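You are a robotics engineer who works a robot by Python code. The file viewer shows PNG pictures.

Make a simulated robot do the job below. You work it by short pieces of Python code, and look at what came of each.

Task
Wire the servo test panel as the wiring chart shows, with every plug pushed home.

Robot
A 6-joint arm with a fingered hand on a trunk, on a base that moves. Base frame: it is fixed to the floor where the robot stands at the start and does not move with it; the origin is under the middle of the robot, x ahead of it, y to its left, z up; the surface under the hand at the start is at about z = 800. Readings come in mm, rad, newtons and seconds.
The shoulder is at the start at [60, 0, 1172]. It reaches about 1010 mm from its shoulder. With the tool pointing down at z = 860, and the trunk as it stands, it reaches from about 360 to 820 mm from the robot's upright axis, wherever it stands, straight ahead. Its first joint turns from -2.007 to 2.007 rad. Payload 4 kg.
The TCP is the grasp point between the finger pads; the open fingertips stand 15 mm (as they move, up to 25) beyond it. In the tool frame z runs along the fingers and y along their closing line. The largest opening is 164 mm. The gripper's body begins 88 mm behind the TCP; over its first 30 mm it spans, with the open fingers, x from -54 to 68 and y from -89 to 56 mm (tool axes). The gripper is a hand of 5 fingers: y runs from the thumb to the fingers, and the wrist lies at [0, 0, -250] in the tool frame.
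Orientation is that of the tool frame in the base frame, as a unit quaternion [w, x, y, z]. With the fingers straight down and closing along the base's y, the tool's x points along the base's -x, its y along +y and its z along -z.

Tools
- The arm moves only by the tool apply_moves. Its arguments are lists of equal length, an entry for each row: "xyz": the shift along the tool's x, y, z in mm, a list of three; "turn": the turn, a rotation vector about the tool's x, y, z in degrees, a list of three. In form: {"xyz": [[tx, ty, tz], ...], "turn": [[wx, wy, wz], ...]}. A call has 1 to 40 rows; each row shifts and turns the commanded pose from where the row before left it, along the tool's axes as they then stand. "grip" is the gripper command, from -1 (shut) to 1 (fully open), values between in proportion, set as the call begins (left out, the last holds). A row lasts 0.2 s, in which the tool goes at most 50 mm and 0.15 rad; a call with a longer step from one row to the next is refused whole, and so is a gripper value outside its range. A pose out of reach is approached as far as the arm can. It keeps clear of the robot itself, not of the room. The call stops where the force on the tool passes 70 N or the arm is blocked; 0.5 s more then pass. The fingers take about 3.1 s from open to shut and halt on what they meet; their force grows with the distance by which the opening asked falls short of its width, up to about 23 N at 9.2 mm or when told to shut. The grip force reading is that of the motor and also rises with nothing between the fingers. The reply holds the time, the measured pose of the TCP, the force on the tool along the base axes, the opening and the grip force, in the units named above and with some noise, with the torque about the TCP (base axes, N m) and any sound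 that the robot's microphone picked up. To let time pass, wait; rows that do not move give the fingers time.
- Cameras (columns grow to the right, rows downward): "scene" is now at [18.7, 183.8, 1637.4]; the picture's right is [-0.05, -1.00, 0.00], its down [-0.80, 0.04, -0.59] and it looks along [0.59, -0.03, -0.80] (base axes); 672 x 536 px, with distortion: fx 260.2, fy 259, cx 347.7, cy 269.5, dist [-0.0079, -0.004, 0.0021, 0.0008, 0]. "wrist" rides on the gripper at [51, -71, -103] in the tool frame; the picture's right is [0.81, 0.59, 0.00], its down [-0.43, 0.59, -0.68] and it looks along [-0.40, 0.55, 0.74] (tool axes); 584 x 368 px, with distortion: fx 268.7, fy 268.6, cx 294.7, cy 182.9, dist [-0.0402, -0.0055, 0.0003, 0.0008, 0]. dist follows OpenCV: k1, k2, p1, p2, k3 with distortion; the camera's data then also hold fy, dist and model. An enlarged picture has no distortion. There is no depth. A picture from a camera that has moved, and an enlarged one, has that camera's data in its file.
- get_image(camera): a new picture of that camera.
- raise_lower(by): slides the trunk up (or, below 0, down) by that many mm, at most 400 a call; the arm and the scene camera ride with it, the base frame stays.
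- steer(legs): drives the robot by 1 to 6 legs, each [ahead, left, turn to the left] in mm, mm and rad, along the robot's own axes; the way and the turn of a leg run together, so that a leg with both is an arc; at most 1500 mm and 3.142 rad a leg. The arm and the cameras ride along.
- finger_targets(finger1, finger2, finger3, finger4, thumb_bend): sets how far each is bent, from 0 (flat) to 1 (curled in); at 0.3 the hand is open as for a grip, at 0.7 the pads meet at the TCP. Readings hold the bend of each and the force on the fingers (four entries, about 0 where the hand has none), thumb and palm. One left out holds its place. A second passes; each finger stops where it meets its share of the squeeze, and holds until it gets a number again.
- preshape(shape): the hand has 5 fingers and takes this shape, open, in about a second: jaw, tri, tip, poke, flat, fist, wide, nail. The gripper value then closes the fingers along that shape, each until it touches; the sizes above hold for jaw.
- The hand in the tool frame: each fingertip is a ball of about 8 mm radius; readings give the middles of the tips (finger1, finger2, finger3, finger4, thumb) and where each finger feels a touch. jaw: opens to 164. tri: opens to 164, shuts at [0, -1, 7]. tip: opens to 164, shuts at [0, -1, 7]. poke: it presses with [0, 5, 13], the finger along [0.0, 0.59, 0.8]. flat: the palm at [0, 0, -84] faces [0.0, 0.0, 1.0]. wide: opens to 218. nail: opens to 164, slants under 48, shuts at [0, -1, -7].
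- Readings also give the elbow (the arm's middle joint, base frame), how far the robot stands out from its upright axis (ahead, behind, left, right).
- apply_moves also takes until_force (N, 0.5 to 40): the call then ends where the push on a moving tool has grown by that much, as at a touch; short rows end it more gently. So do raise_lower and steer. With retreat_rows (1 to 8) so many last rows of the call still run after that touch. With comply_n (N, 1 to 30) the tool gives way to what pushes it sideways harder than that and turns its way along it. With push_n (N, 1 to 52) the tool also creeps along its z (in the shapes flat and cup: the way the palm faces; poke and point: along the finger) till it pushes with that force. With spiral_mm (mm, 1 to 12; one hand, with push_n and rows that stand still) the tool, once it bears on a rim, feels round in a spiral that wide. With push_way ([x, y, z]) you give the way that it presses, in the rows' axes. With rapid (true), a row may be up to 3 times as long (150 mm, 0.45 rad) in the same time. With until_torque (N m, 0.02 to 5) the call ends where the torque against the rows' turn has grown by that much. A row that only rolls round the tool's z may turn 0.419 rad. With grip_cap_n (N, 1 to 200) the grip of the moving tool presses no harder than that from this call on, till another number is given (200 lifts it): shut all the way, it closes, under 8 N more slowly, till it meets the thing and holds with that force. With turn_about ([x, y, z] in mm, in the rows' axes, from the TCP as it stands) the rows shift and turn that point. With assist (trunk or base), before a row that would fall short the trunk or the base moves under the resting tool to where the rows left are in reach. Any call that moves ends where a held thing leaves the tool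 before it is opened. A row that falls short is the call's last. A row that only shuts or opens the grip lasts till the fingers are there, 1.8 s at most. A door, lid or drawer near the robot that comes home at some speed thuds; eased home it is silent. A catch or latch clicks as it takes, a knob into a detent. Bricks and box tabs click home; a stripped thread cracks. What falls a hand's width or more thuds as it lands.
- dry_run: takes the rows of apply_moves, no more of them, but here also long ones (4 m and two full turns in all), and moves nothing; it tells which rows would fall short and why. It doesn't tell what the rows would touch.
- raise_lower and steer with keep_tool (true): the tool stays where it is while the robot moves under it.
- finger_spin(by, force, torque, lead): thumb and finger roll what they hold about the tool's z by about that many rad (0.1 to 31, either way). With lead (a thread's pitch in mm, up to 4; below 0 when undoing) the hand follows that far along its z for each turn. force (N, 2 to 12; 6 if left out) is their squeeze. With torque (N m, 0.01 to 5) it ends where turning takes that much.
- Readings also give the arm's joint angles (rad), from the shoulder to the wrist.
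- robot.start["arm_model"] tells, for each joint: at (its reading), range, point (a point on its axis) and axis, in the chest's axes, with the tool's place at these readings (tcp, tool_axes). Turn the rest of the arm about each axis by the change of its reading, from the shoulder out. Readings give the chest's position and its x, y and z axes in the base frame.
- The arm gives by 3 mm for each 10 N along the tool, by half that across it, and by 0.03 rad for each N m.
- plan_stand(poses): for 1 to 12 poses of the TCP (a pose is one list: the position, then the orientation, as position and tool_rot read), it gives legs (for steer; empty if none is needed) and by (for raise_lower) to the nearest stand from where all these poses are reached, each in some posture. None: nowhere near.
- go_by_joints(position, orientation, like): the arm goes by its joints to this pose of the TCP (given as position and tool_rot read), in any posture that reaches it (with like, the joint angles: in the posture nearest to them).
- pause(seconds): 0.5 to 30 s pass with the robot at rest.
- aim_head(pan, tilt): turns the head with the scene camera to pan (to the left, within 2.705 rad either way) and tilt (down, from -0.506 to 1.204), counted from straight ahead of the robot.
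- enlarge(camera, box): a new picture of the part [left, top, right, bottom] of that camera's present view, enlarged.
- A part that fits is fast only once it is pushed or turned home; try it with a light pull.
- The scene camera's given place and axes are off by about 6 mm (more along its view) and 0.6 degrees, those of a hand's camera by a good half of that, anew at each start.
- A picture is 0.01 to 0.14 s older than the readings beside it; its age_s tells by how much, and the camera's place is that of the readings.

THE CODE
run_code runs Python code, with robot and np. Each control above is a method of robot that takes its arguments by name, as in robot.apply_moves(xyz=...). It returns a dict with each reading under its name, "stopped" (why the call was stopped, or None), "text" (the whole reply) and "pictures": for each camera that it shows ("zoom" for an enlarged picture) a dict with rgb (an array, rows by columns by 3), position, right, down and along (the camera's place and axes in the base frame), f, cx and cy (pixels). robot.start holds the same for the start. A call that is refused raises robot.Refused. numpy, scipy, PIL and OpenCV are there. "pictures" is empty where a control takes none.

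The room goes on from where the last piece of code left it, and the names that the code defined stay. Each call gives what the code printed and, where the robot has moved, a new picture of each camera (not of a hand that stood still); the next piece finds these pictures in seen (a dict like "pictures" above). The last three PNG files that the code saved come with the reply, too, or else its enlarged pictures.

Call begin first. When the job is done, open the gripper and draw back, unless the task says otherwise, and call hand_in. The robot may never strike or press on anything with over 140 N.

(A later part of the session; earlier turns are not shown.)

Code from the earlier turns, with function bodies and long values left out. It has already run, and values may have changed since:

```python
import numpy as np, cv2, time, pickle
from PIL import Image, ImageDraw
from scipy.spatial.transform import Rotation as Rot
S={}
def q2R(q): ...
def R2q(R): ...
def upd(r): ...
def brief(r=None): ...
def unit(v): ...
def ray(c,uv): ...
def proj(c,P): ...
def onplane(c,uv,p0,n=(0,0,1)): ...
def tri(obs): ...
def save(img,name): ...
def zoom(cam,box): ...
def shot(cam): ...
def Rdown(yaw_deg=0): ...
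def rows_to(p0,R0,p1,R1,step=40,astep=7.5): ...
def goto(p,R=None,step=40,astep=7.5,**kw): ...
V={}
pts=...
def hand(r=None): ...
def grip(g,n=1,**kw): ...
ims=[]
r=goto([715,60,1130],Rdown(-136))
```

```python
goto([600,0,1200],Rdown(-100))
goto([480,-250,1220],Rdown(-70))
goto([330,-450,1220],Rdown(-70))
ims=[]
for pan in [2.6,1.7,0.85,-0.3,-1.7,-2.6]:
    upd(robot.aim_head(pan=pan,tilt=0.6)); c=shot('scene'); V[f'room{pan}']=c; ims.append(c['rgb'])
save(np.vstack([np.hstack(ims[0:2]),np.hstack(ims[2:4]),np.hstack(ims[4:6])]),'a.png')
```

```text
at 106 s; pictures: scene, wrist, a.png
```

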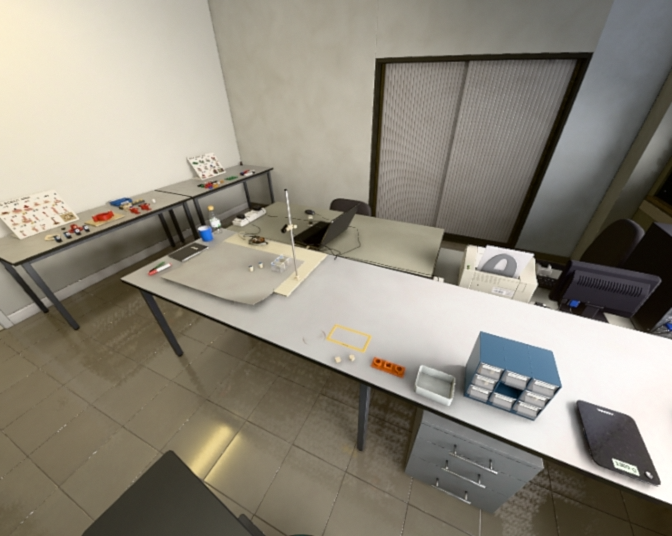

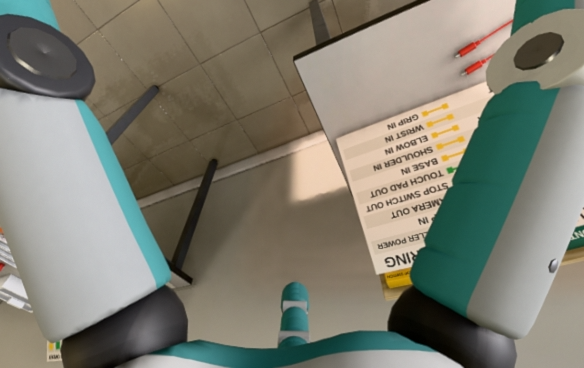

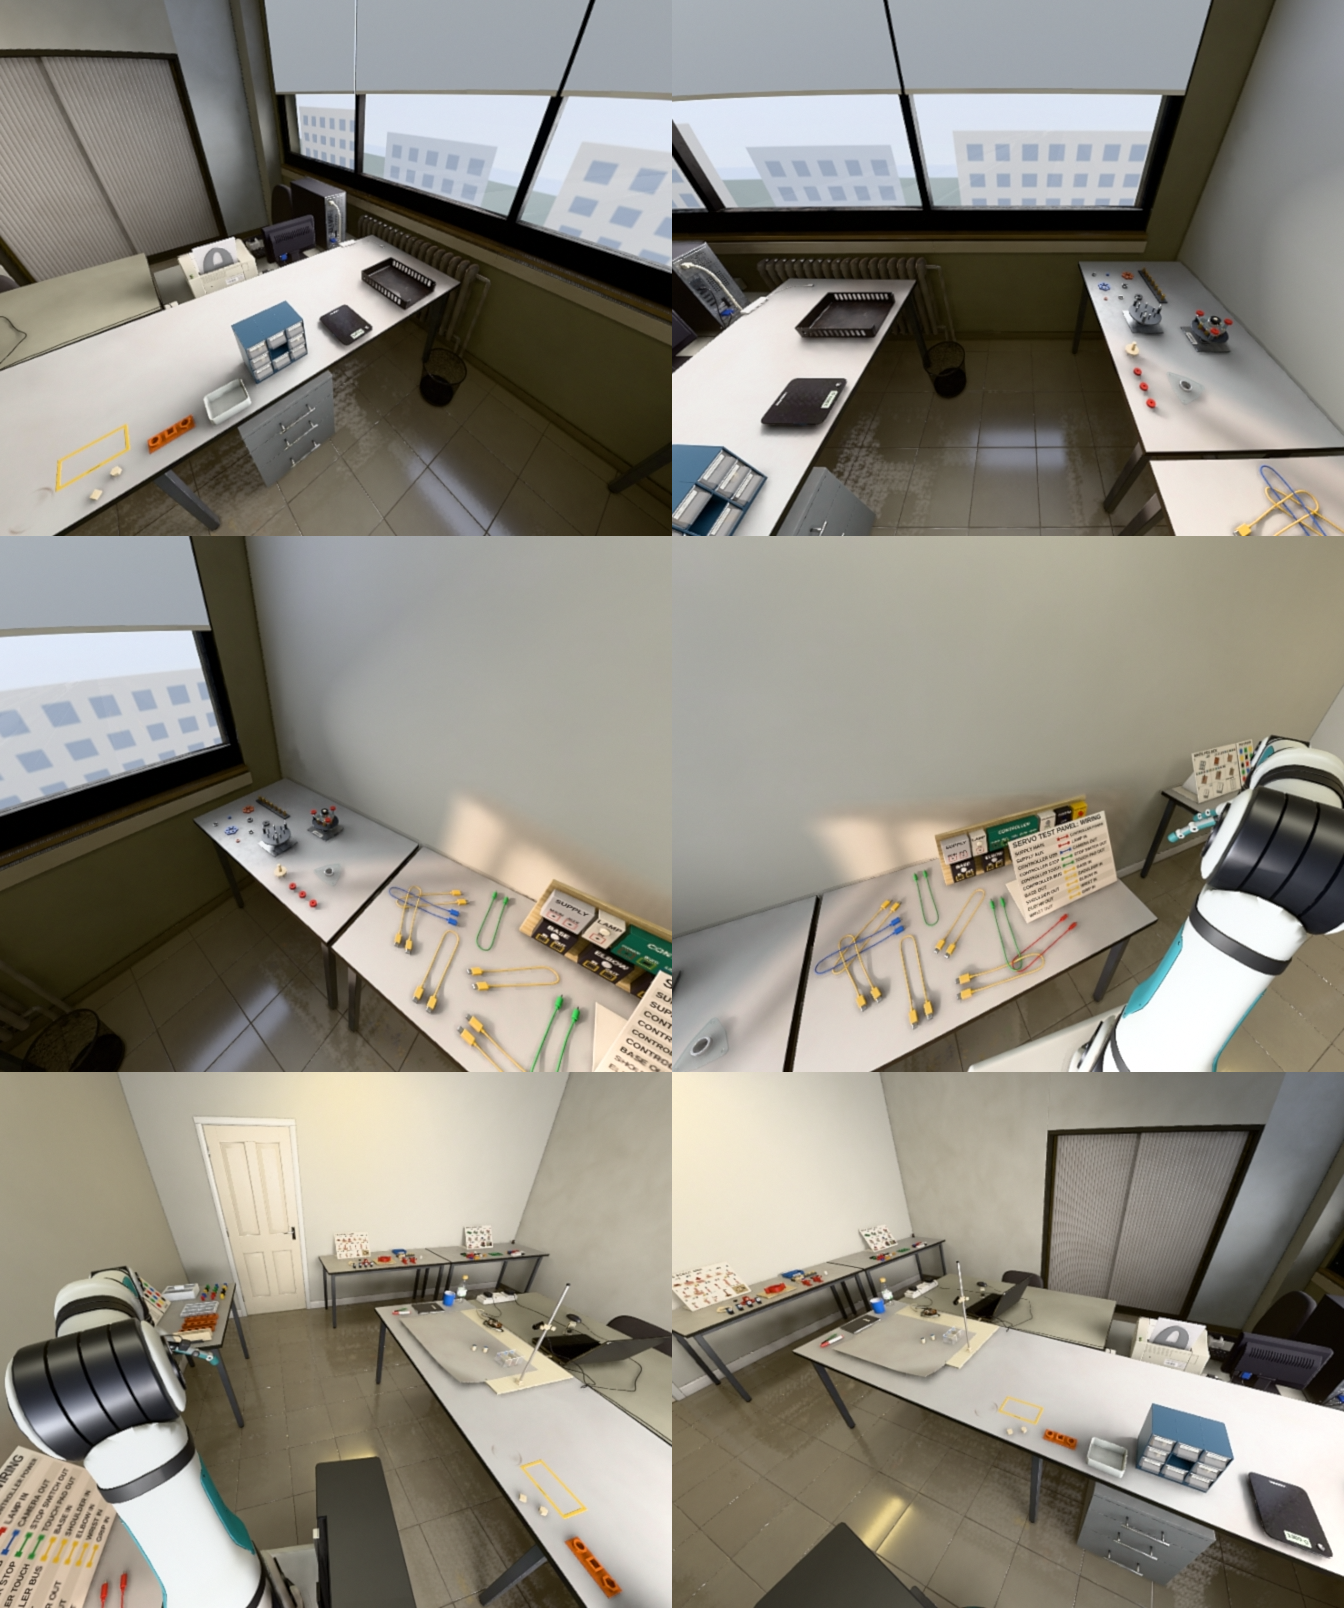

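```python
def ortho(cams,x0,x1,y0,y1,z=800,s=1.0,grid=100):
    # image: up = +x, left = +y
    H=int((x1-x0)*s);W=int((y1-y0)*s)
    xs=x1-(np.arange(H)+.5)/s; ys=y1-(np.arange(W)+.5)/s
    X,Y=np.meshgrid(xs,ys,indexing='ij'); P=np.c_[X.ravel(),Y.ravel(),np.full(X.size,z)]
    out=np.zeros((H,W,3),np.uint8)
    for c in cams:
        uv=proj(c,P).astype(np.float32); h,w=c['rgb'].shape[:2]
        front=((P-np.array(c['position']))@np.array(c['along']))>0
        m=((uv[:,0]>=0)&(uv[:,0]<w-1)&(uv[:,1]>=0)&(uv[:,1]<h-1)&front).reshape(H,W)
        im=cv2.remap(np.ascontiguousarray(c['rgb']),uv[:,0].reshape(H,W),uv[:,1].reshape(H,W),cv2.INTER_CUBIC)
        out[m]=im[m]
    if grid:
        I=Image.fromarray(out);d=ImageDraw.Draw(I)
        for x in range(int(np.ceil(x0/grid))*grid,int(x1)+1,grid):
            d.text((2,(x1-x)*s),str(x),fill=(0,0,255))
            for y in range(int(np.ceil(y0/grid))*grid,int(y1)+1,grid):
                u,v=(y1-y)*s,(x1-x)*s; d.line([u-3,v,u+3,v],fill=(0,0,255)); d.line([u,v-3,u,v+3],fill=(0,0,255))
        for y in range(int(np.ceil(y0/grid))*grid,int(y1)+1,grid): d.text(((y1-y)*s,2),str(y),fill=(0,0,255))
        out=np.array(I)
    return out
upd(robot.aim_head(pan=0.1,tilt=0.95))
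c=shot('scene'); cams=[c]
def tiles(cam,box,w=140):
    h=w*0.8; o=[]
    for v in np.arange(box[1],box[3],h-6):
        for u in np.arange(box[0],box[2],w-6):
            try: o.append(zoom(cam,[u,v,u+w,v+h]))
            except robot.Refused as e: print(e)
    return o
cams+=tiles('scene',[100,185,520,390])
V['map0']=cams
save(ortho(cams,150,1000,-550,1150,800,0.9),'a.png')
```

```text
at 109 s; pictures: scene, wrist, a.png
```

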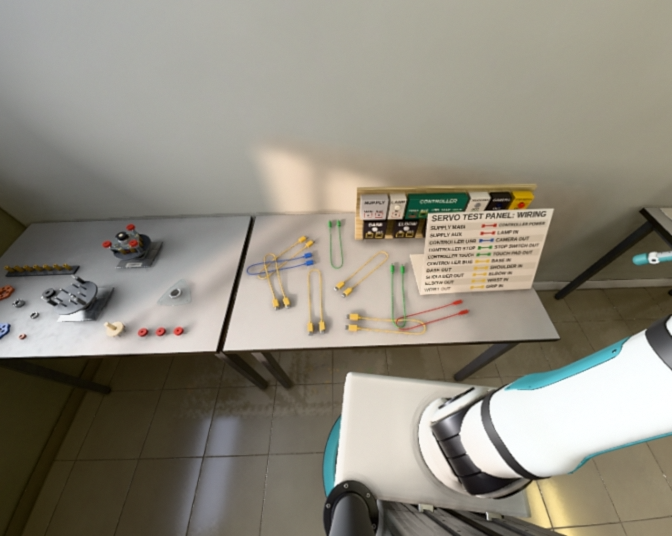

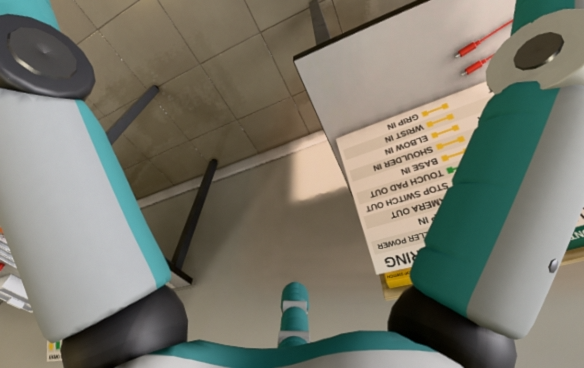

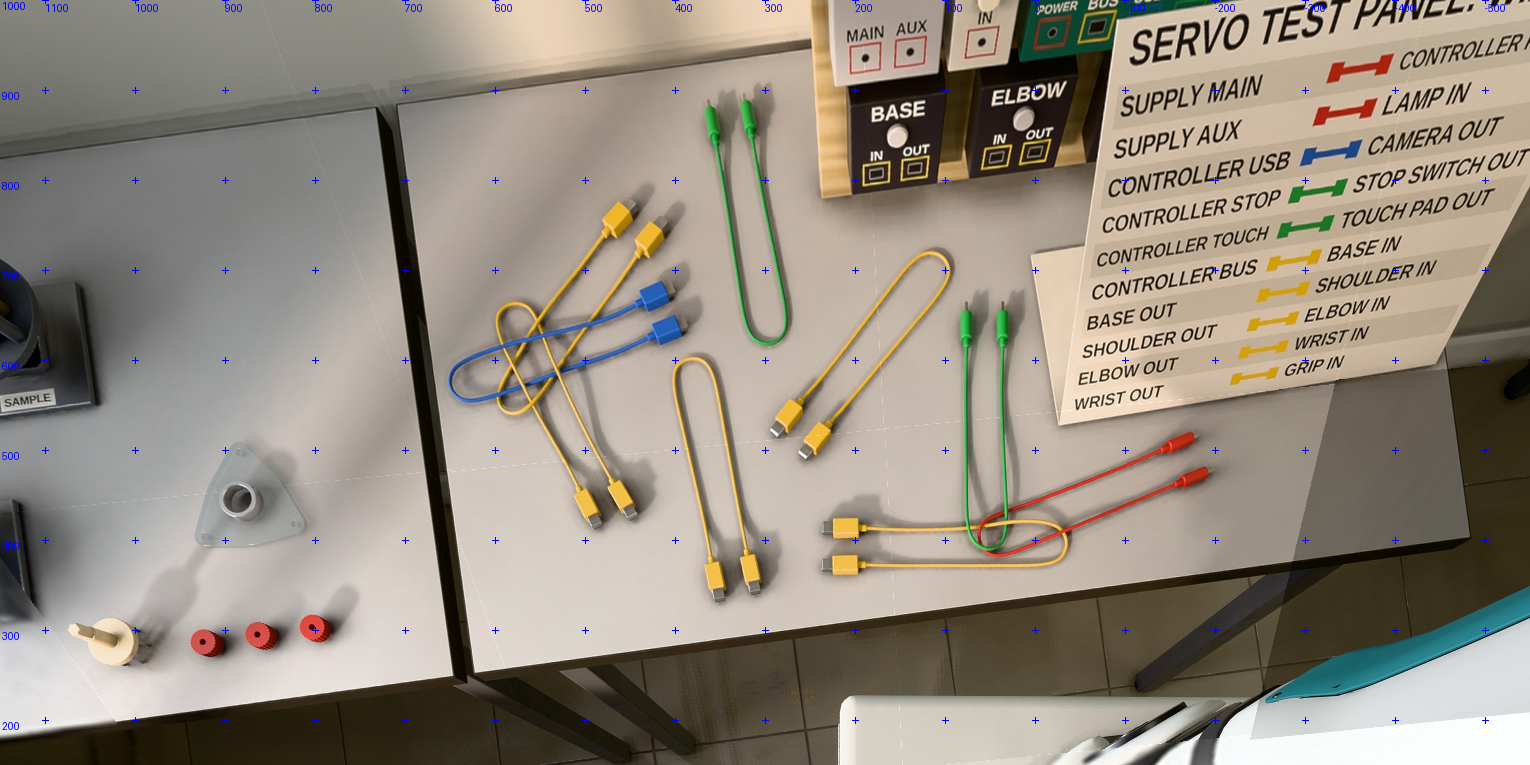

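```python
upd(robot.aim_head(pan=0.05,tilt=0.93))
goto([600,0,1200],Rdown(-100))
def campose(cpos,along,roll=0):
    """tool pose that puts wrist camera at cpos looking along 'along'; roll about view axis in deg from the pose with tool z in the vertical plane (camera above/behind)"""
    a=unit(along); rt=unit([0.8093,0.5874,0]); al=unit([-0.3972,0.5482,0.736]); dn=np.cross(al,rt)
    C=np.c_[rt,dn,al]
    right=unit(np.cross([0,0,1],a)) if abs(a[2])<0.999 else np.array([0,1,0.])
    down=np.cross(a,right)
    W=np.c_[right,down,a]@Rot.from_euler('z',roll,degrees=True).as_matrix()
    R=W@C.T
    return np.array(cpos,float)-R@np.array([51,-71,-103.]),R
def dry(p,R):
    xyz,turn=rows_to(S['p'],S['R'],np.array(p,float),R,200,30)
    r=robot.dry_run(xyz=xyz,turn=turn); return r['text']
p,R=campose([825,340,1200],[0.2,-0.65,-0.75]); print(p,R); print(dry(p,R))
```

```text
[ 850.904  257.277 1096.381] [[ 0.601  0.799 -0.002]
 [ 0.799 -0.601  0.007]
 [ 0.004 -0.006 -1.   ]]
would fall short: row 1, 2 (row 1: joint 5 at its end (1 is at the shoulder); short by 34.0 mm and 0.052 rad; no clear posture reaches the last pose from here; it does with the base 200.0 mm ahead and 0.0 to the left; with assist the robot looks for a place from which the rows are in reach)
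fingertips at the last pose, as now bent (base frame): [[891.0, 363.0, 1110.0], [968.0, 251.0, 1108.0], [886.0, 144.0, 1106.0], [757.0, 188.0, 1108.0], [760.0, 323.0, 1113.0]]
at 113 s; pictures: scene, wrist
```

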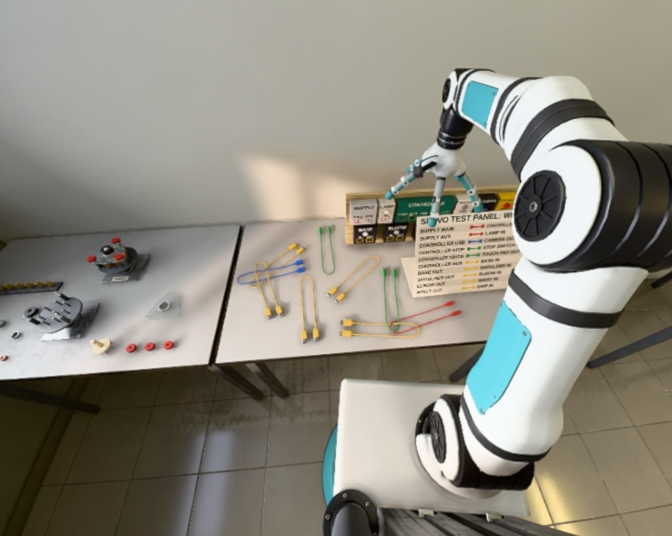

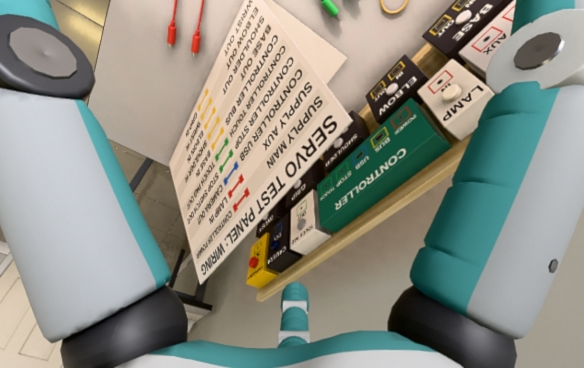

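```python
upd(robot.preshape(shape='jaw'))
for roll in [-40,-20,20,40]:
    p,R=campose([815,380,1170],[0.2,-0.65,-0.75],roll); print(roll,p,R[:,2]); print(dry(p,R))
```

```text
-40 [ 837.712  295.532 1067.042] [-0.383 -0.233 -0.894]
would fall short: row 1, 2 (row 1: joint 5 at its end (1 is at the shoulder); short by 149.0 mm and 0.192 rad; no clear posture reaches the last pose from here; it does with the base 450.0 mm ahead and 0.0 to the left and the trunk moved by 150.0; with assist the robot looks for a place from which the rows are in reach)
fingertips at the last pose, as now bent (base frame): [[812.0, 381.0, 1050.0], [904.0, 333.0, 1023.0], [899.0, 229.0, 1052.0], [803.0, 215.0, 1097.0], [751.0, 307.0, 1095.0]]
-20 [ 839.157  296.601 1066.5  ] [-0.214 -0.09  -0.973]
would fall short: row 1, 2, 3 (row 1: joint 5 at its end (1 is at the shoulder); short by 46.0 mm and 0.035 rad; no clear posture reaches the last pose from here; it does with the base 200.0 mm ahead and 0.0 to the left and the trunk moved by 150.0; with assist the robot looks for a place from which the rows are in reach)
fingertips at the last pose, as now bent (base frame): [[841.0, 386.0, 1053.0], [922.0, 317.0, 1042.0], [885.0, 217.0, 1059.0], [780.0, 226.0, 1081.0], [754.0, 329.0, 1077.0]]
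20 [ 842.744  297.476 1066.699] [ 0.228  0.046 -0.973]
would fall short: row 3 (row 3: joint 5 at its end (1 is at the shoulder); short by 47.0 mm and 0.087 rad; no clear posture reaches the last pose from here; it does with the base 100.0 mm ahead and 0.0 to the left; it does with the tool turned by [0.314, -0.419, 0.052] rad about the base axes; with assist the robot looks for a place from which the rows are in reach)
fingertips at the last pose, as now bent (base frame): [[891.0, 373.0, 1078.0], [928.0, 273.0, 1082.0], [847.0, 205.0, 1059.0], [760.0, 266.0, 1042.0], [788.0, 367.0, 1053.0]]
40 [ 844.454  297.177 1067.414] [ 0.448  0.023 -0.894]
every row is in reach
fingertips at the last pose, as now bent (base frame): [[907.0, 357.0, 1096.0], [916.0, 250.0, 1098.0], [828.0, 207.0, 1053.0], [765.0, 289.0, 1024.0], [814.0, 379.0, 1050.0]]
at 114 s; pictures: scene, wrist
```

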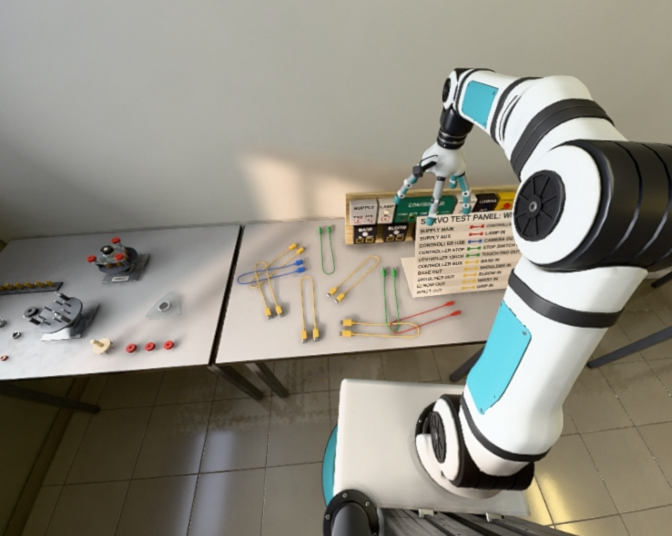

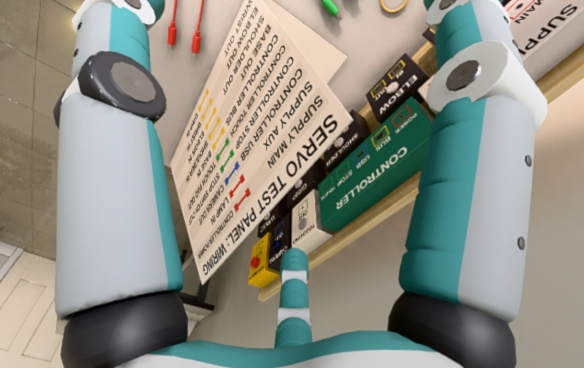

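```python
p,R=campose([820,380,1230],[0.2,-0.65,-0.75],40); print(dry(p,R))
r=goto(p,R); brief()
z=zoom('wrist',[150,20,440,260])
```

```text
every row is in reach
fingertips at the last pose, as now bent (base frame): [[911.0, 357.0, 1156.0], [921.0, 250.0, 1158.0], [833.0, 207.0, 1113.0], [770.0, 289.0, 1084.0], [819.0, 379.0, 1110.0]]
t 117.1 p [849.8, 298.0, 1130.8] q [0.032, 0.954, 0.196, 0.227] F [0.3, 0.4, 1.2] T [0.0, 0.02, 0.03] w 163.3 gf 0.0 ff [0.0, 0.0, 0.0, 0.0, 0.0, 0.0] stop None
at 117 s; pictures: scene, wrist, 120_zoom.png
```

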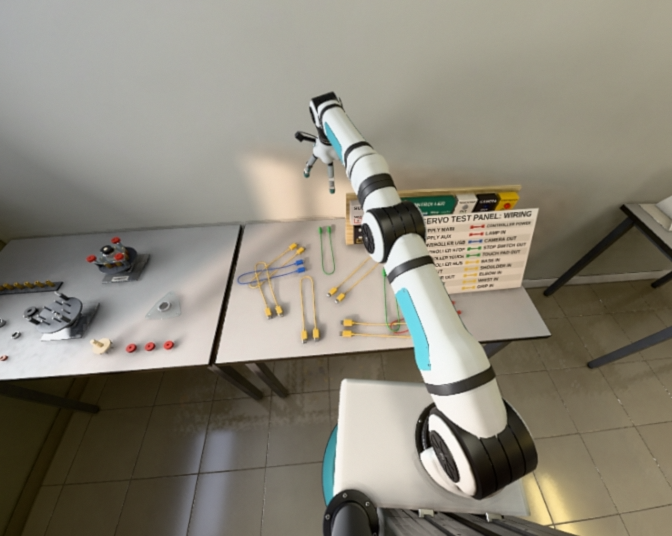

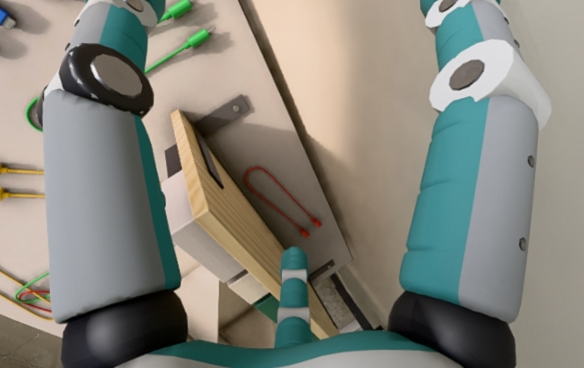

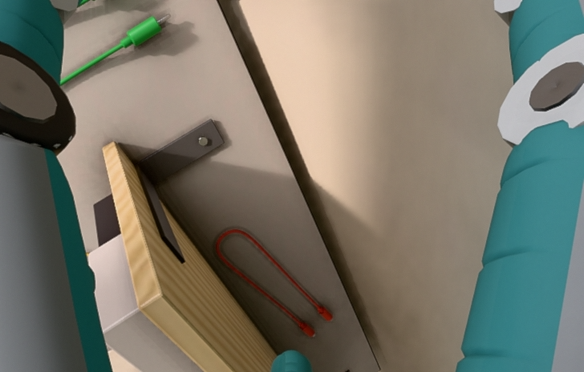

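```python
V['behind']=z
for n,uv in dict(loop=(232,230),loopL=(216,245),plugA=(305,328),plugB=(324,313),bracket=(213,134),screw=(203,141),edge1=(217,0),edge2=(378,368),panback=(137,168),g=(143,32)).items():
    print(n,onplane(z,uv,802))
z2=zoom('wrist',[230,150,350,260])
```

```text
loop [870.404  92.198 802.   ]
loopL [844.264  82.117 802.   ]
plugA [ 919.865 -147.272  802.   ]
plugB [ 958.972 -137.031  802.   ]
bracket [891.529 215.248 802.   ]
screw [878.566 212.439 802.   ]
edge1 [939.872 329.809 802.   ]
edge2 [1040.929 -376.417  802.   ]
panback [803.706 213.365 802.   ]
g [865.153 325.489 802.   ]
at 117 s; pictures: 122_zoom.png
```

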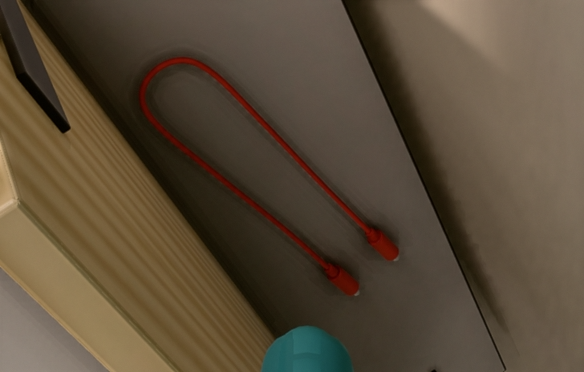

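```python
TH=np.radians(7.9)
N=np.array([np.cos(TH),np.sin(TH),0]); U=np.array([np.sin(TH),-np.cos(TH),0]); Z=np.array([0,0,1.])
O=np.array([777,236,0.])
def W(u,n,z): return O+u*U+n*N+z*Z
def P2(p): 
    p=np.array(p,float); d=p-O; return np.stack([d@U,d@N,d@Z],-1)
for k,o in pts.items(): print(k,P2(tri([(V[a],uv) for a,uv in o])[0]))
r=goto([620,250,1180],Rdown(-90))
for roll in [0,180]:
    p,R=campose(W(90,-230,1010),N*0.95-Z*0.35,roll); print(roll,P2(p),R[:,2]); print(dry(p,R))
```

```text
MAIN [ 42.497 -34.428 969.754]
AUX [ 82.472 -34.513 969.776]
LAMP [146.558 -34.897 969.822]
POWER [210.297 -33.227 967.571]
BUS [250.373 -33.447 967.982]
BASE_IN [ 54.117 -34.981 859.864]
BASE_OUT [ 94.608 -34.747 859.658]
ELB_IN [179.006 -37.141 862.561]
ELB_OUT [220.25  -34.48  859.075]
panTL [   1.025   15.195 1058.6  ]
panBL [ -0.209   0.124 802.963]
panTR [ 648.748   12.017 1059.221]
chTL [ 222.799 -133.181 1062.739]
chTR [ 640.877 -127.478 1065.737]
chBL [ 227.755 -281.026  792.308]
chBR [ 663.684 -265.956  779.82 ]
chFoot [221.446 -92.923 799.72 ]
tblFR [ 667.535 -468.462  788.529]
stopbtn [ 601.121  -38.813 1007.131]
0 [  89.569 -105.198  958.277] [ 0.452  0.063 -0.89 ]
every row is in reach
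fingertips at the last pose, as now bent (base frame): [[617.0, 175.0, 919.0], [701.0, 220.0, 965.0], [768.0, 143.0, 993.0], [724.0, 50.0, 965.0], [631.0, 71.0, 919.0]]
180 [  90.431 -101.472  968.39 ] [0.916 0.127 0.381]
would fall short: row 5, 6 (row 5: joint 5 at its end (1 is at the shoulder); short by 22.0 mm and 0.244 rad; the last pose is in reach with the trunk moved by -300.0 mm; with assist the robot looks for a place from which the rows are in reach)
fingertips at the last pose, as now bent (base frame): [[675.0, 76.0, 1038.0], [718.0, 49.0, 945.0], [729.0, 137.0, 887.0], [693.0, 219.0, 945.0], [659.0, 180.0, 1038.0]]
at 120 s; pictures: scene, wrist
```

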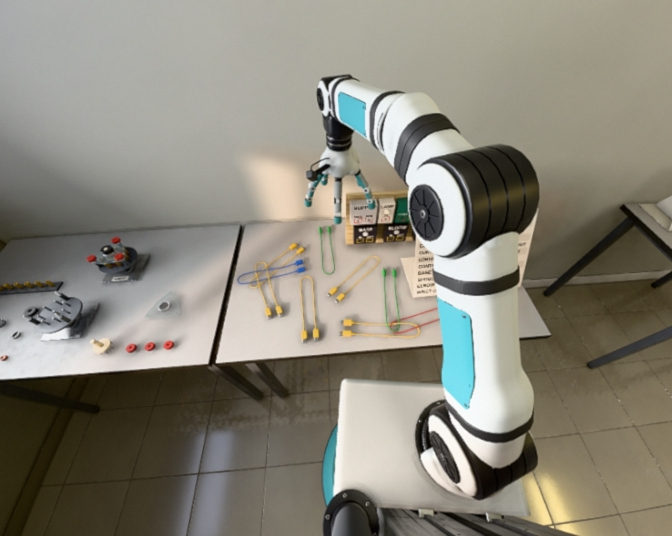

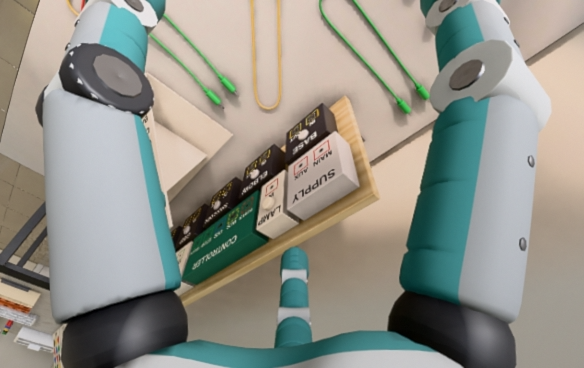

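```python
def tipsP():
    t=np.array(S['r']['fingertips']); return P2(S['p']+t@S['R'].T)
p,R=campose(W(70,-275,945),N*0.96-Z*0.28,0); print(P2(p)); print(dry(p,R))
goto(p+Z*100,R); r=goto(p,R); brief(); print(tipsP(), r['joint angles'])
c=shot('wrist'); V['wA']=c
for nm,q in [('b',W(74,-35,862)),('m',W(62,-35,970))]:
    u,v=proj(c,q); V['wA'+nm]=zoom('wrist',[u-48,v-30,u+48,v+30])
```

```text
[  69.569 -146.92   902.03 ]
would fall short: row 2 (row 2: the arm can't take that pose from this posture; short by 6.0 mm and 0.017 rad; another posture of the arm reaches the last pose; with assist the robot looks for a place from which the rows are in reach)
fingertips at the last pose, as now bent (base frame): [[576.0, 189.0, 858.0], [657.0, 234.0, 910.0], [721.0, 157.0, 942.0], [679.0, 64.0, 911.0], [590.0, 85.0, 859.0]]
t 123.5 p [641.8, 147.0, 902.6] q [0.225, 0.381, 0.886, 0.138] F [-0.1, -1.2, 0.2] T [-0.01, 0.0, -0.04] w 163.3 gf 0.1 ff [0.0, 0.1, 0.1, 0.0, 0.0, 0.1] stop None
[[  16.467 -205.236  860.514]
 [ -15.774 -117.946  911.232]
 [  70.428  -64.43   943.278]
 [ 155.983 -119.375  910.922]
 [ 121.649 -206.433  860.119]] [-0.276, 0.588, 0.0, 2.011, -1.408, 0.068, 0.908]
at 123 s; pictures: scene, wrist, 131_zoom.png, 132_zoom.png
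```

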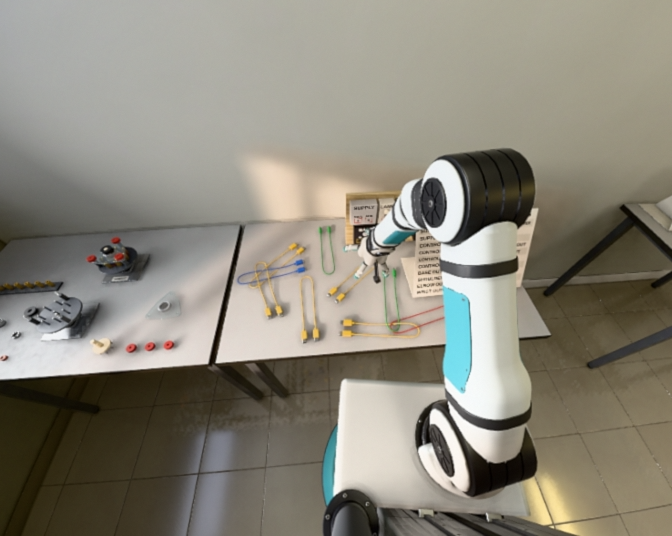

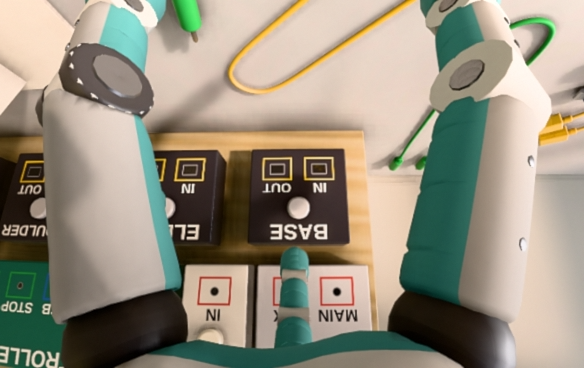

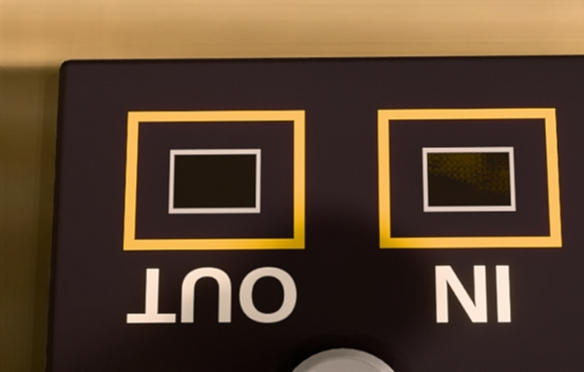

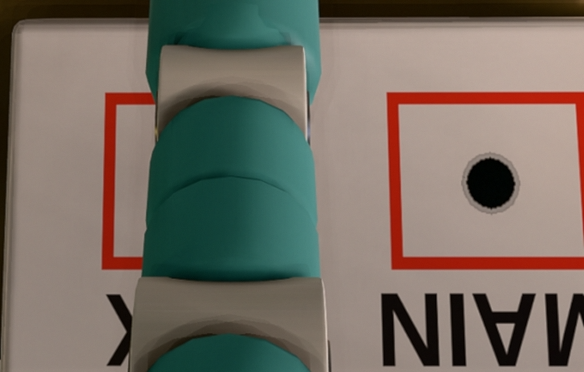

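```python
kin = r'''
AM=robot.start['arm_model']
JA=np.array(AM['at']);JP=np.array(AM['point']);JX=np.array(AM['axis']);JR=np.array(AM['range'])
T0R=np.array(AM['tool_axes']).T; T0p=np.array(AM['tcp'])
IDX=[0,1,3,4,5,6]
def fk(q,full=False):
    R=np.eye(3);t=np.zeros(3);axes=[];ptsj=[]
    for i in IDX:
        a=unit(JX[i]);axes.append(R@a);ptsj.append(R@JP[i]+t)
        Ri=Rot.from_rotvec(a*(q[i]-JA[i])).as_matrix()
        t=R@(JP[i]-Ri@JP[i])+t;R=R@Ri
    p=R@T0p+t;Rt=R@T0R
    return (p,Rt,np.array(axes),np.array(ptsj)) if full else (p,Rt)
def chest(r=None):
    r=r or S['r']; return np.array(r['chest position'],float),np.array(r['chest axes'],float).T
def ik(p,R,q0,ch=None,it=60):
    cp,cR=ch or chest(); p=cR.T@(np.array(p)-cp);R=cR.T@R;q=np.array(q0,float)
    for k in range(it):
        pp,RR,ax,pj=fk(q,True)
        e=np.r_[(p-pp)/300,Rot.from_matrix(R@RR.T).as_rotvec()]
        if np.linalg.norm(e)<2e-4:break
        J=np.r_[np.cross(ax,pp-pj).T/300,ax.T]
        dq=J.T@np.linalg.solve(J@J.T+1e-4*np.eye(6),e)
        m=np.abs(dq).max()
        if m>0.3:dq*=0.3/m
        q[IDX]+=dq
    ok=np.linalg.norm(e)<2e-3
    marg=np.minimum(q-JR[:,0],JR[:,1]-q)[IDX].min()
    return q,ok,marg
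def pathcheck(poses,q0=None,ch=None,start=None):
    """returns last q, min margin, min |j5|"""
    q=np.array(S['r']['joint angles'] if q0 is None else q0,float); p0,R0=start or (S['p'],S['R']);mm=9;m5=9
    for p1,R1 in poses:
        p1=np.array(p1,float);rv=Rot.from_matrix(R0.T@R1).as_rotvec()
        n=int(max(1,np.linalg.norm(p1-p0)/40,np.linalg.norm(rv)/0.15))+1
        for s in np.linspace(0,1,n+1)[1:]:
            q,ok,m=ik(p0+s*(p1-p0),R0@Rot.from_rotvec(rv*s).as_matrix(),q,ch)
            mm=min(mm,m if ok else -9);m5=min(m5,abs(q[5]))
        p0,R0=p1,R1
    return q,round(float(mm),2),round(float(m5),2)
'''
open('/workdir/kin.py','w').write(kin); exec(kin)
q=S['r']['joint angles']; p,R=fk(q); cp,cR=chest(); print(cp+cR@p,S['p'],np.degrees(Rot.from_matrix((cR@R).T@S['R']).as_rotvec()))
print(pathcheck([(S['p']+Z*120-N*20,S['R'])]))
r=goto(S['p']+Z*120-N*20); brief(); print(r['joint angles'])
```

```text
[638.732 146.652 902.57 ] [641.8 147.  902.6] [ 0.025  0.026 -0.064]
(array([-0.281,  0.299,  0.   ,  2.061, -0.274,  0.26 , -0.232]), 0.5, 0.1)
t 125.0 p [621.8, 145.7, 1022.2] q [0.224, 0.382, 0.886, 0.136] F [-0.6, -0.3, 0.3] T [-0.02, -0.01, -0.02] w 163.3 gf 0.1 ff [0.1, 0.0, 0.1, 0.0, 0.1, 0.0] stop None
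[-0.283, 0.298, 0.0, 2.066, -0.283, 0.257, -0.222]
at 125 s; pictures: scene, wrist
```

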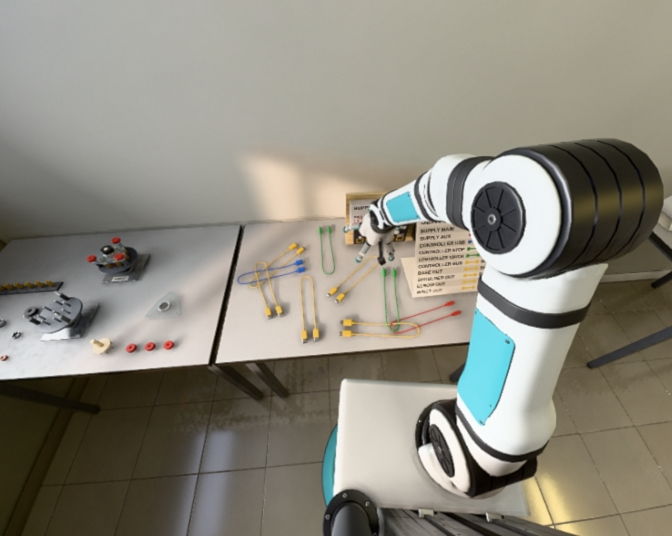

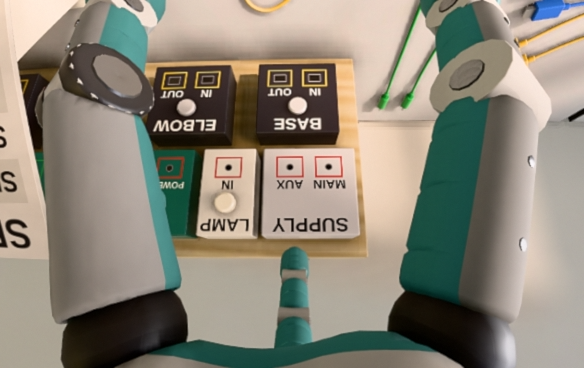

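```python
def safe(poses,minm=0.03,min5=0.12,**kw):
    q,m,m5=pathcheck(poses)
    if m<minm or m5<min5: raise Exception(f'path bad: margin {m} j5 {m5} q {q}')
    for p,R in poses:
        r=goto(p,R,**kw)
        if r['stopped']: print('STOPPED',r['stopped']); break
    return r
def zat(q,half=48,cam='wrist',c=None):
    c=c or shot(cam); u,v=proj(c,q); h,w=c['rgb'].shape[:2]; hv=half*h/w
    u=min(max(u,half),w-half); v=min(max(v,hv),h-hv)
    return zoom(cam,[u-half,v-hv,u+half,v+hv])
def lookat(tgt,az,dist,el=47):
    d=np.array([np.cos(np.radians(az))*np.cos(np.radians(el)),np.sin(np.radians(az))*np.cos(np.radians(el)),-np.sin(np.radians(el))])
    return campose(np.array(tgt)-d*dist,d,0)
ims=[]
p,R=lookat([520,255,806],-25,215,44); safe([(p+Z*100,R),(p,R)]); brief()
z=zat([520,255,806],56); V['y_front']=z; ims.append(z['rgb'])
p,R=lookat([520,255,806],45,215,47); safe([(p+Z*40,R),(p,R)]); brief()
z=zat([520,255,806],56); V['y_side']=z; ims.append(z['rgb'])
p,R=lookat([640,55,806],-75,270,47); p2=p+Z*0; print(P2(p))
save(np.vstack(ims),'a.png')
```

```text
t 128.4 p [464.6, 282.5, 860.1] q [0.028, 0.636, 0.772, 0.005] F [-0.3, 0.2, 0.1] T [0.04, 0.0, 0.02] w 163.3 gf 0.1 ff [0.1, 0.0, 0.1, 0.1, 0.0, 0.0] stop None
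t 131.5 p [477.7, 213.5, 863.5] q [-0.001, 0.08, 0.997, -0.002] F [0.5, -0.3, 0.0] T [-0.01, -0.02, -0.01] w 163.3 gf 0.0 ff [0.0, 0.0, 0.1, 0.0, 0.1, 0.0] stop None
[  65.116 -172.018  901.066]
at 131 s; pictures: scene, wrist, a.png
```

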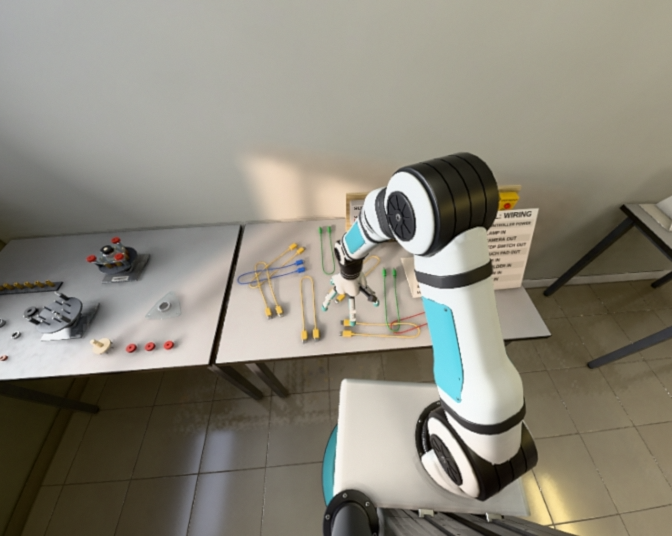

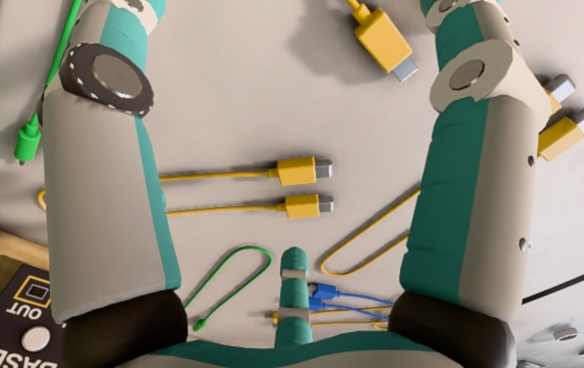

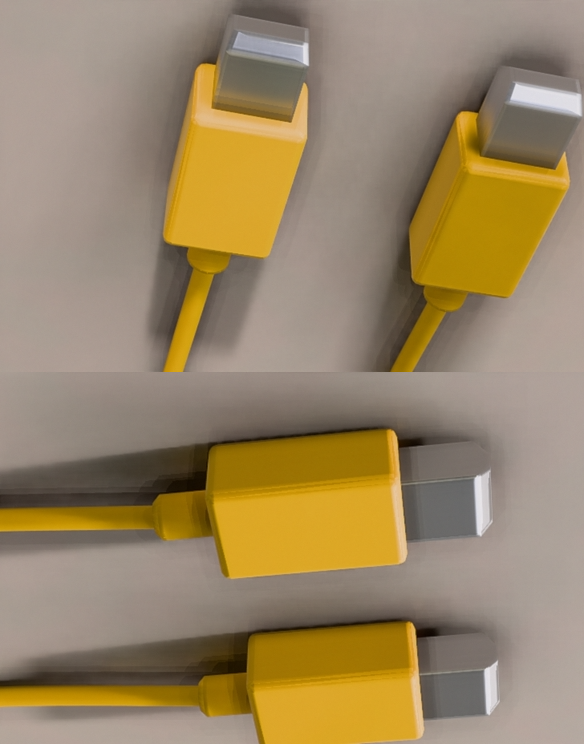

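```python
z=V['y_side']
b=onplane(z,[(210,445),(394,429)],800); print('bottom edge',b,np.linalg.norm(b[1]-b[0]))
for h in [11,12,13,14,15]:
    t=onplane(z,[(207,111),(400,101),(407,191),(227,205)],800+h)
    t=onplane(z,[(207,483-372),(400,473-372),(407,563-372),(227,577-372)],800+h)
    b=onplane(z,[(210,445-372),(394,429-372)],800)
    print(h,t[0]-b[0],t[1]-b[1],np.linalg.norm(t[1]-t[0]),np.linalg.norm(t[2]-t[1]))
ims=[]
p,R=lookat([650,425,805],115,215,47); safe([(S['p']+Z*50,S['R']),(p+Z*40,R),(p,R)]); brief()
z=zat([650,420,805],56); V['b_front']=z; ims.append(z['rgb'])
p,R=lookat([650,425,805],15,215,47); safe([(p,R)]); brief()
z=zat([650,420,805],56); V['b_side']=z; ims.append(z['rgb'])
p,R=lookat([630,57,805],-80,250,50); print(P2(p)); safe([(S['p']+Z*50,S['R']),(p+Z*20,R),(p,R)]); brief()
z=zat([635,57,805],48); V['g_side']=z; ims.append(z['rgb'])
z=zat([490,-165,805],48); V['r_far']=z; ims.append(z['rgb'])
save(np.vstack([np.hstack(ims[:2]),np.hstack(ims[2:])]),'a.png')
```

```text
bottom edge [[582.657 295.111 800.   ]
 [554.406 316.599 800.   ]] 35.493802830012164
11 [-1.271 -1.076 11.   ] [-0.537 -0.188 11.   ] 27.42389809422242 17.33001674422518
12 [-1.905 -1.591 12.   ] [-1.038 -0.82  12.   ] 27.246397135683775 17.21784835105863
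13 [-2.538 -2.106 13.   ] [-1.538 -1.453 13.   ] 27.068896177145113 17.10567995789214
14 [-3.172 -2.621 14.   ] [-2.039 -2.085 14.   ] 26.891395218606448 16.99351156472569
15 [-3.805 -3.135 15.   ] [-2.539 -2.717 15.   ] 26.713894260067804 16.88134317155918
t 135.3 p [673.7, 372.6, 859.9] q [0.003, -0.505, 0.863, 0.002] F [-0.1, -0.3, -0.2] T [0.0, 0.0, -0.02] w 163.3 gf 0.0 ff [0.0, 0.1, 0.1, 0.0, 0.0, 0.1] stop None
t 138.6 p [592.0, 408.3, 859.1] q [0.005, 0.334, 0.942, 0.003] F [-0.1, 0.0, -0.1] T [0.0, -0.01, -0.03] w 163.3 gf 0.0 ff [0.0, 0.0, 0.0, 0.0, 0.0, 0.1] stop None
[  79.077 -172.637  889.64 ]
t 143.2 p [617.6, 135.6, 889.3] q [-0.023, 0.92, 0.391, 0.005] F [0.1, 0.3, 0.7] T [0.0, -0.04, -0.03] w 163.3 gf 0.1 ff [0.0, 0.0, 0.1, 0.1, 0.0, 0.1] stop None
at 143 s; pictures: scene, wrist, a.png
```

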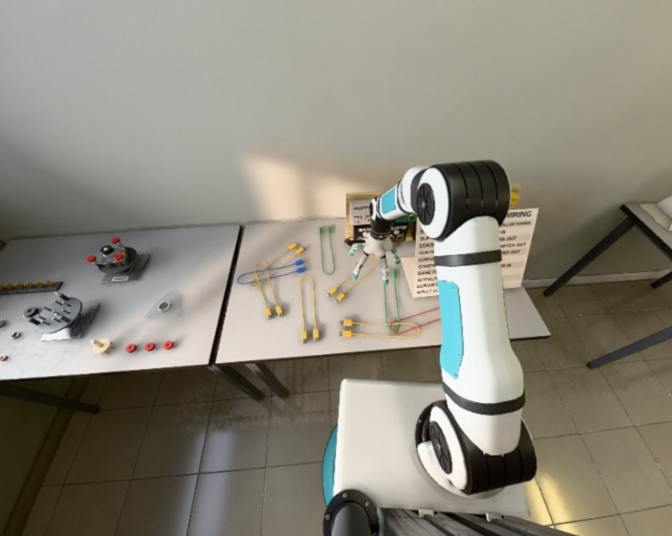

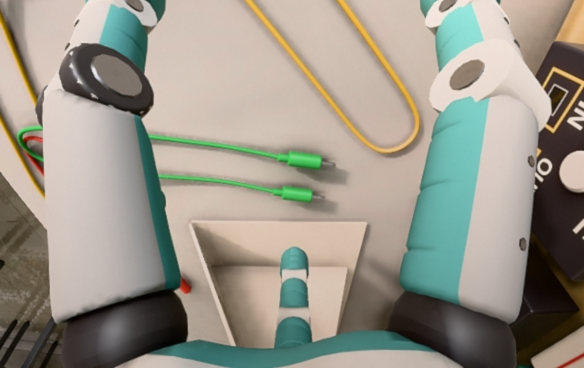

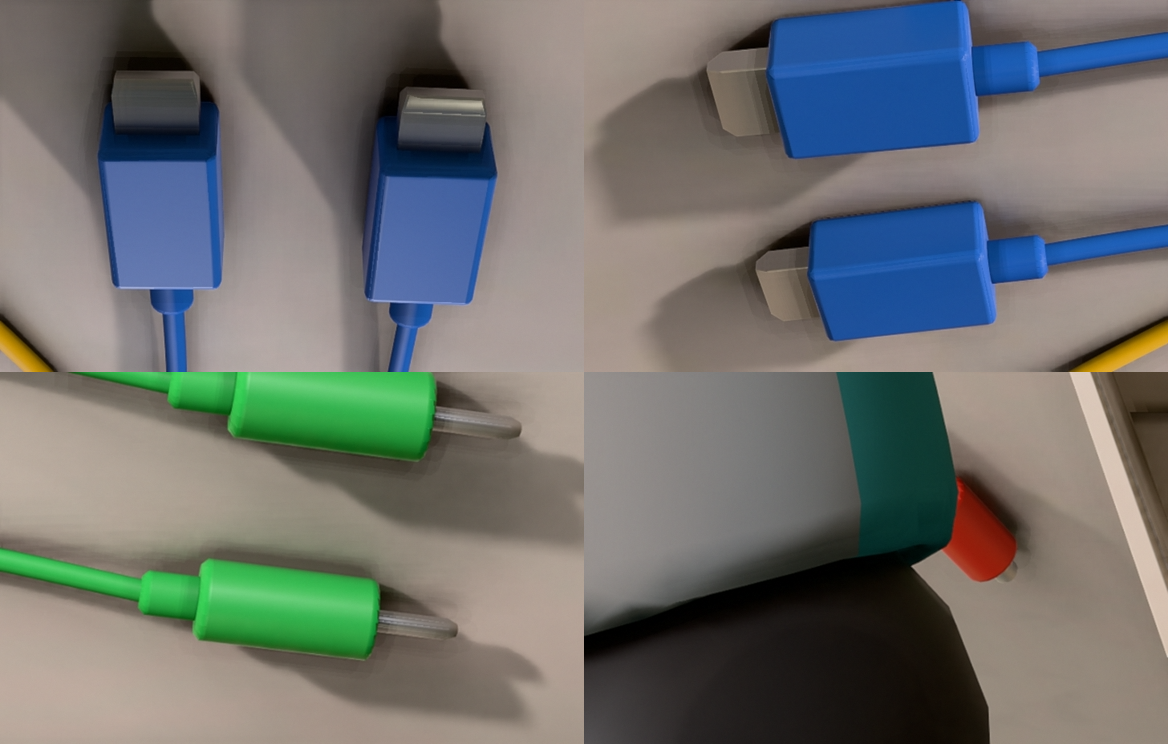

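```python
safe([(S['p']+Z*150-N*60,S['R']),([520,250,1150],Rdown(-60)),([520,330,1180],Rdown(16))])
upd(robot.preshape(shape='tip')); grip(-0.82,10); hand()
upd(robot.aim_head(pan=0.28,tilt=0.65))
c=shot('scene'); zz=zat(S['p']+Z*70,60,'scene',c)
def toolplane(c,x=0,y0=-110,y1=110,z0=-200,z1=30,s=3):
    ys=np.arange(y0,y1,1/s); zs=np.arange(z0,z1,1/s); Zz,Y=np.meshgrid(zs,ys,indexing='ij')
    Pt=np.c_[np.full(Y.size,x),Y.ravel(),Zz.ravel()]; uv=proj(c,S['p']+Pt@S['R'].T).astype(np.float32)
    im=cv2.remap(np.ascontiguousarray(c['rgb']),uv[:,0].reshape(Y.shape),uv[:,1].reshape(Y.shape),cv2.INTER_CUBIC)
    I=Image.fromarray(im);d=ImageDraw.Draw(I)
    for y in range(-100,101,20):
        d.text(((y-y0)*s,2),str(y),fill=(255,0,0))
        for z in range(-200,30,20): d.ellipse([(y-y0)*s-1,(z-z0)*s-1,(y-y0)*s+1,(z-z0)*s+1],fill=(255,0,0))
    for z in range(-200,30,20): d.text((2,(z-z0)*s),str(z),fill=(255,0,0))
    return np.array(I)
a=toolplane(zz)
upd(robot.preshape(shape='nail')); grip(-0.82,10); hand()
b=toolplane(zat(S['p']+Z*70,60,'scene'))
save(np.hstack([a,b]),'a.png')
```

```text
tip w 13.3 bend [0.0, 0.67, 0.67, 0.0, 0.67] tips [[109.7, -34.7, -7.9], [9.1, 11.5, 6.8], [-8.8, 12.0, 5.3], [-112.7, -36.8, -11.1], [0.1, -15.1, 7.0]]
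nail w 14.0 bend [0.0, 0.72, 0.72, 0.0, 0.61] tips [[110.6, -36.2, -9.7], [9.2, 12.0, -6.8], [-9.4, 12.1, -6.3], [-112.7, -36.8, -11.1], [0.0, -15.6, -7.5]]
at 163 s; pictures: scene, wrist, a.png
```

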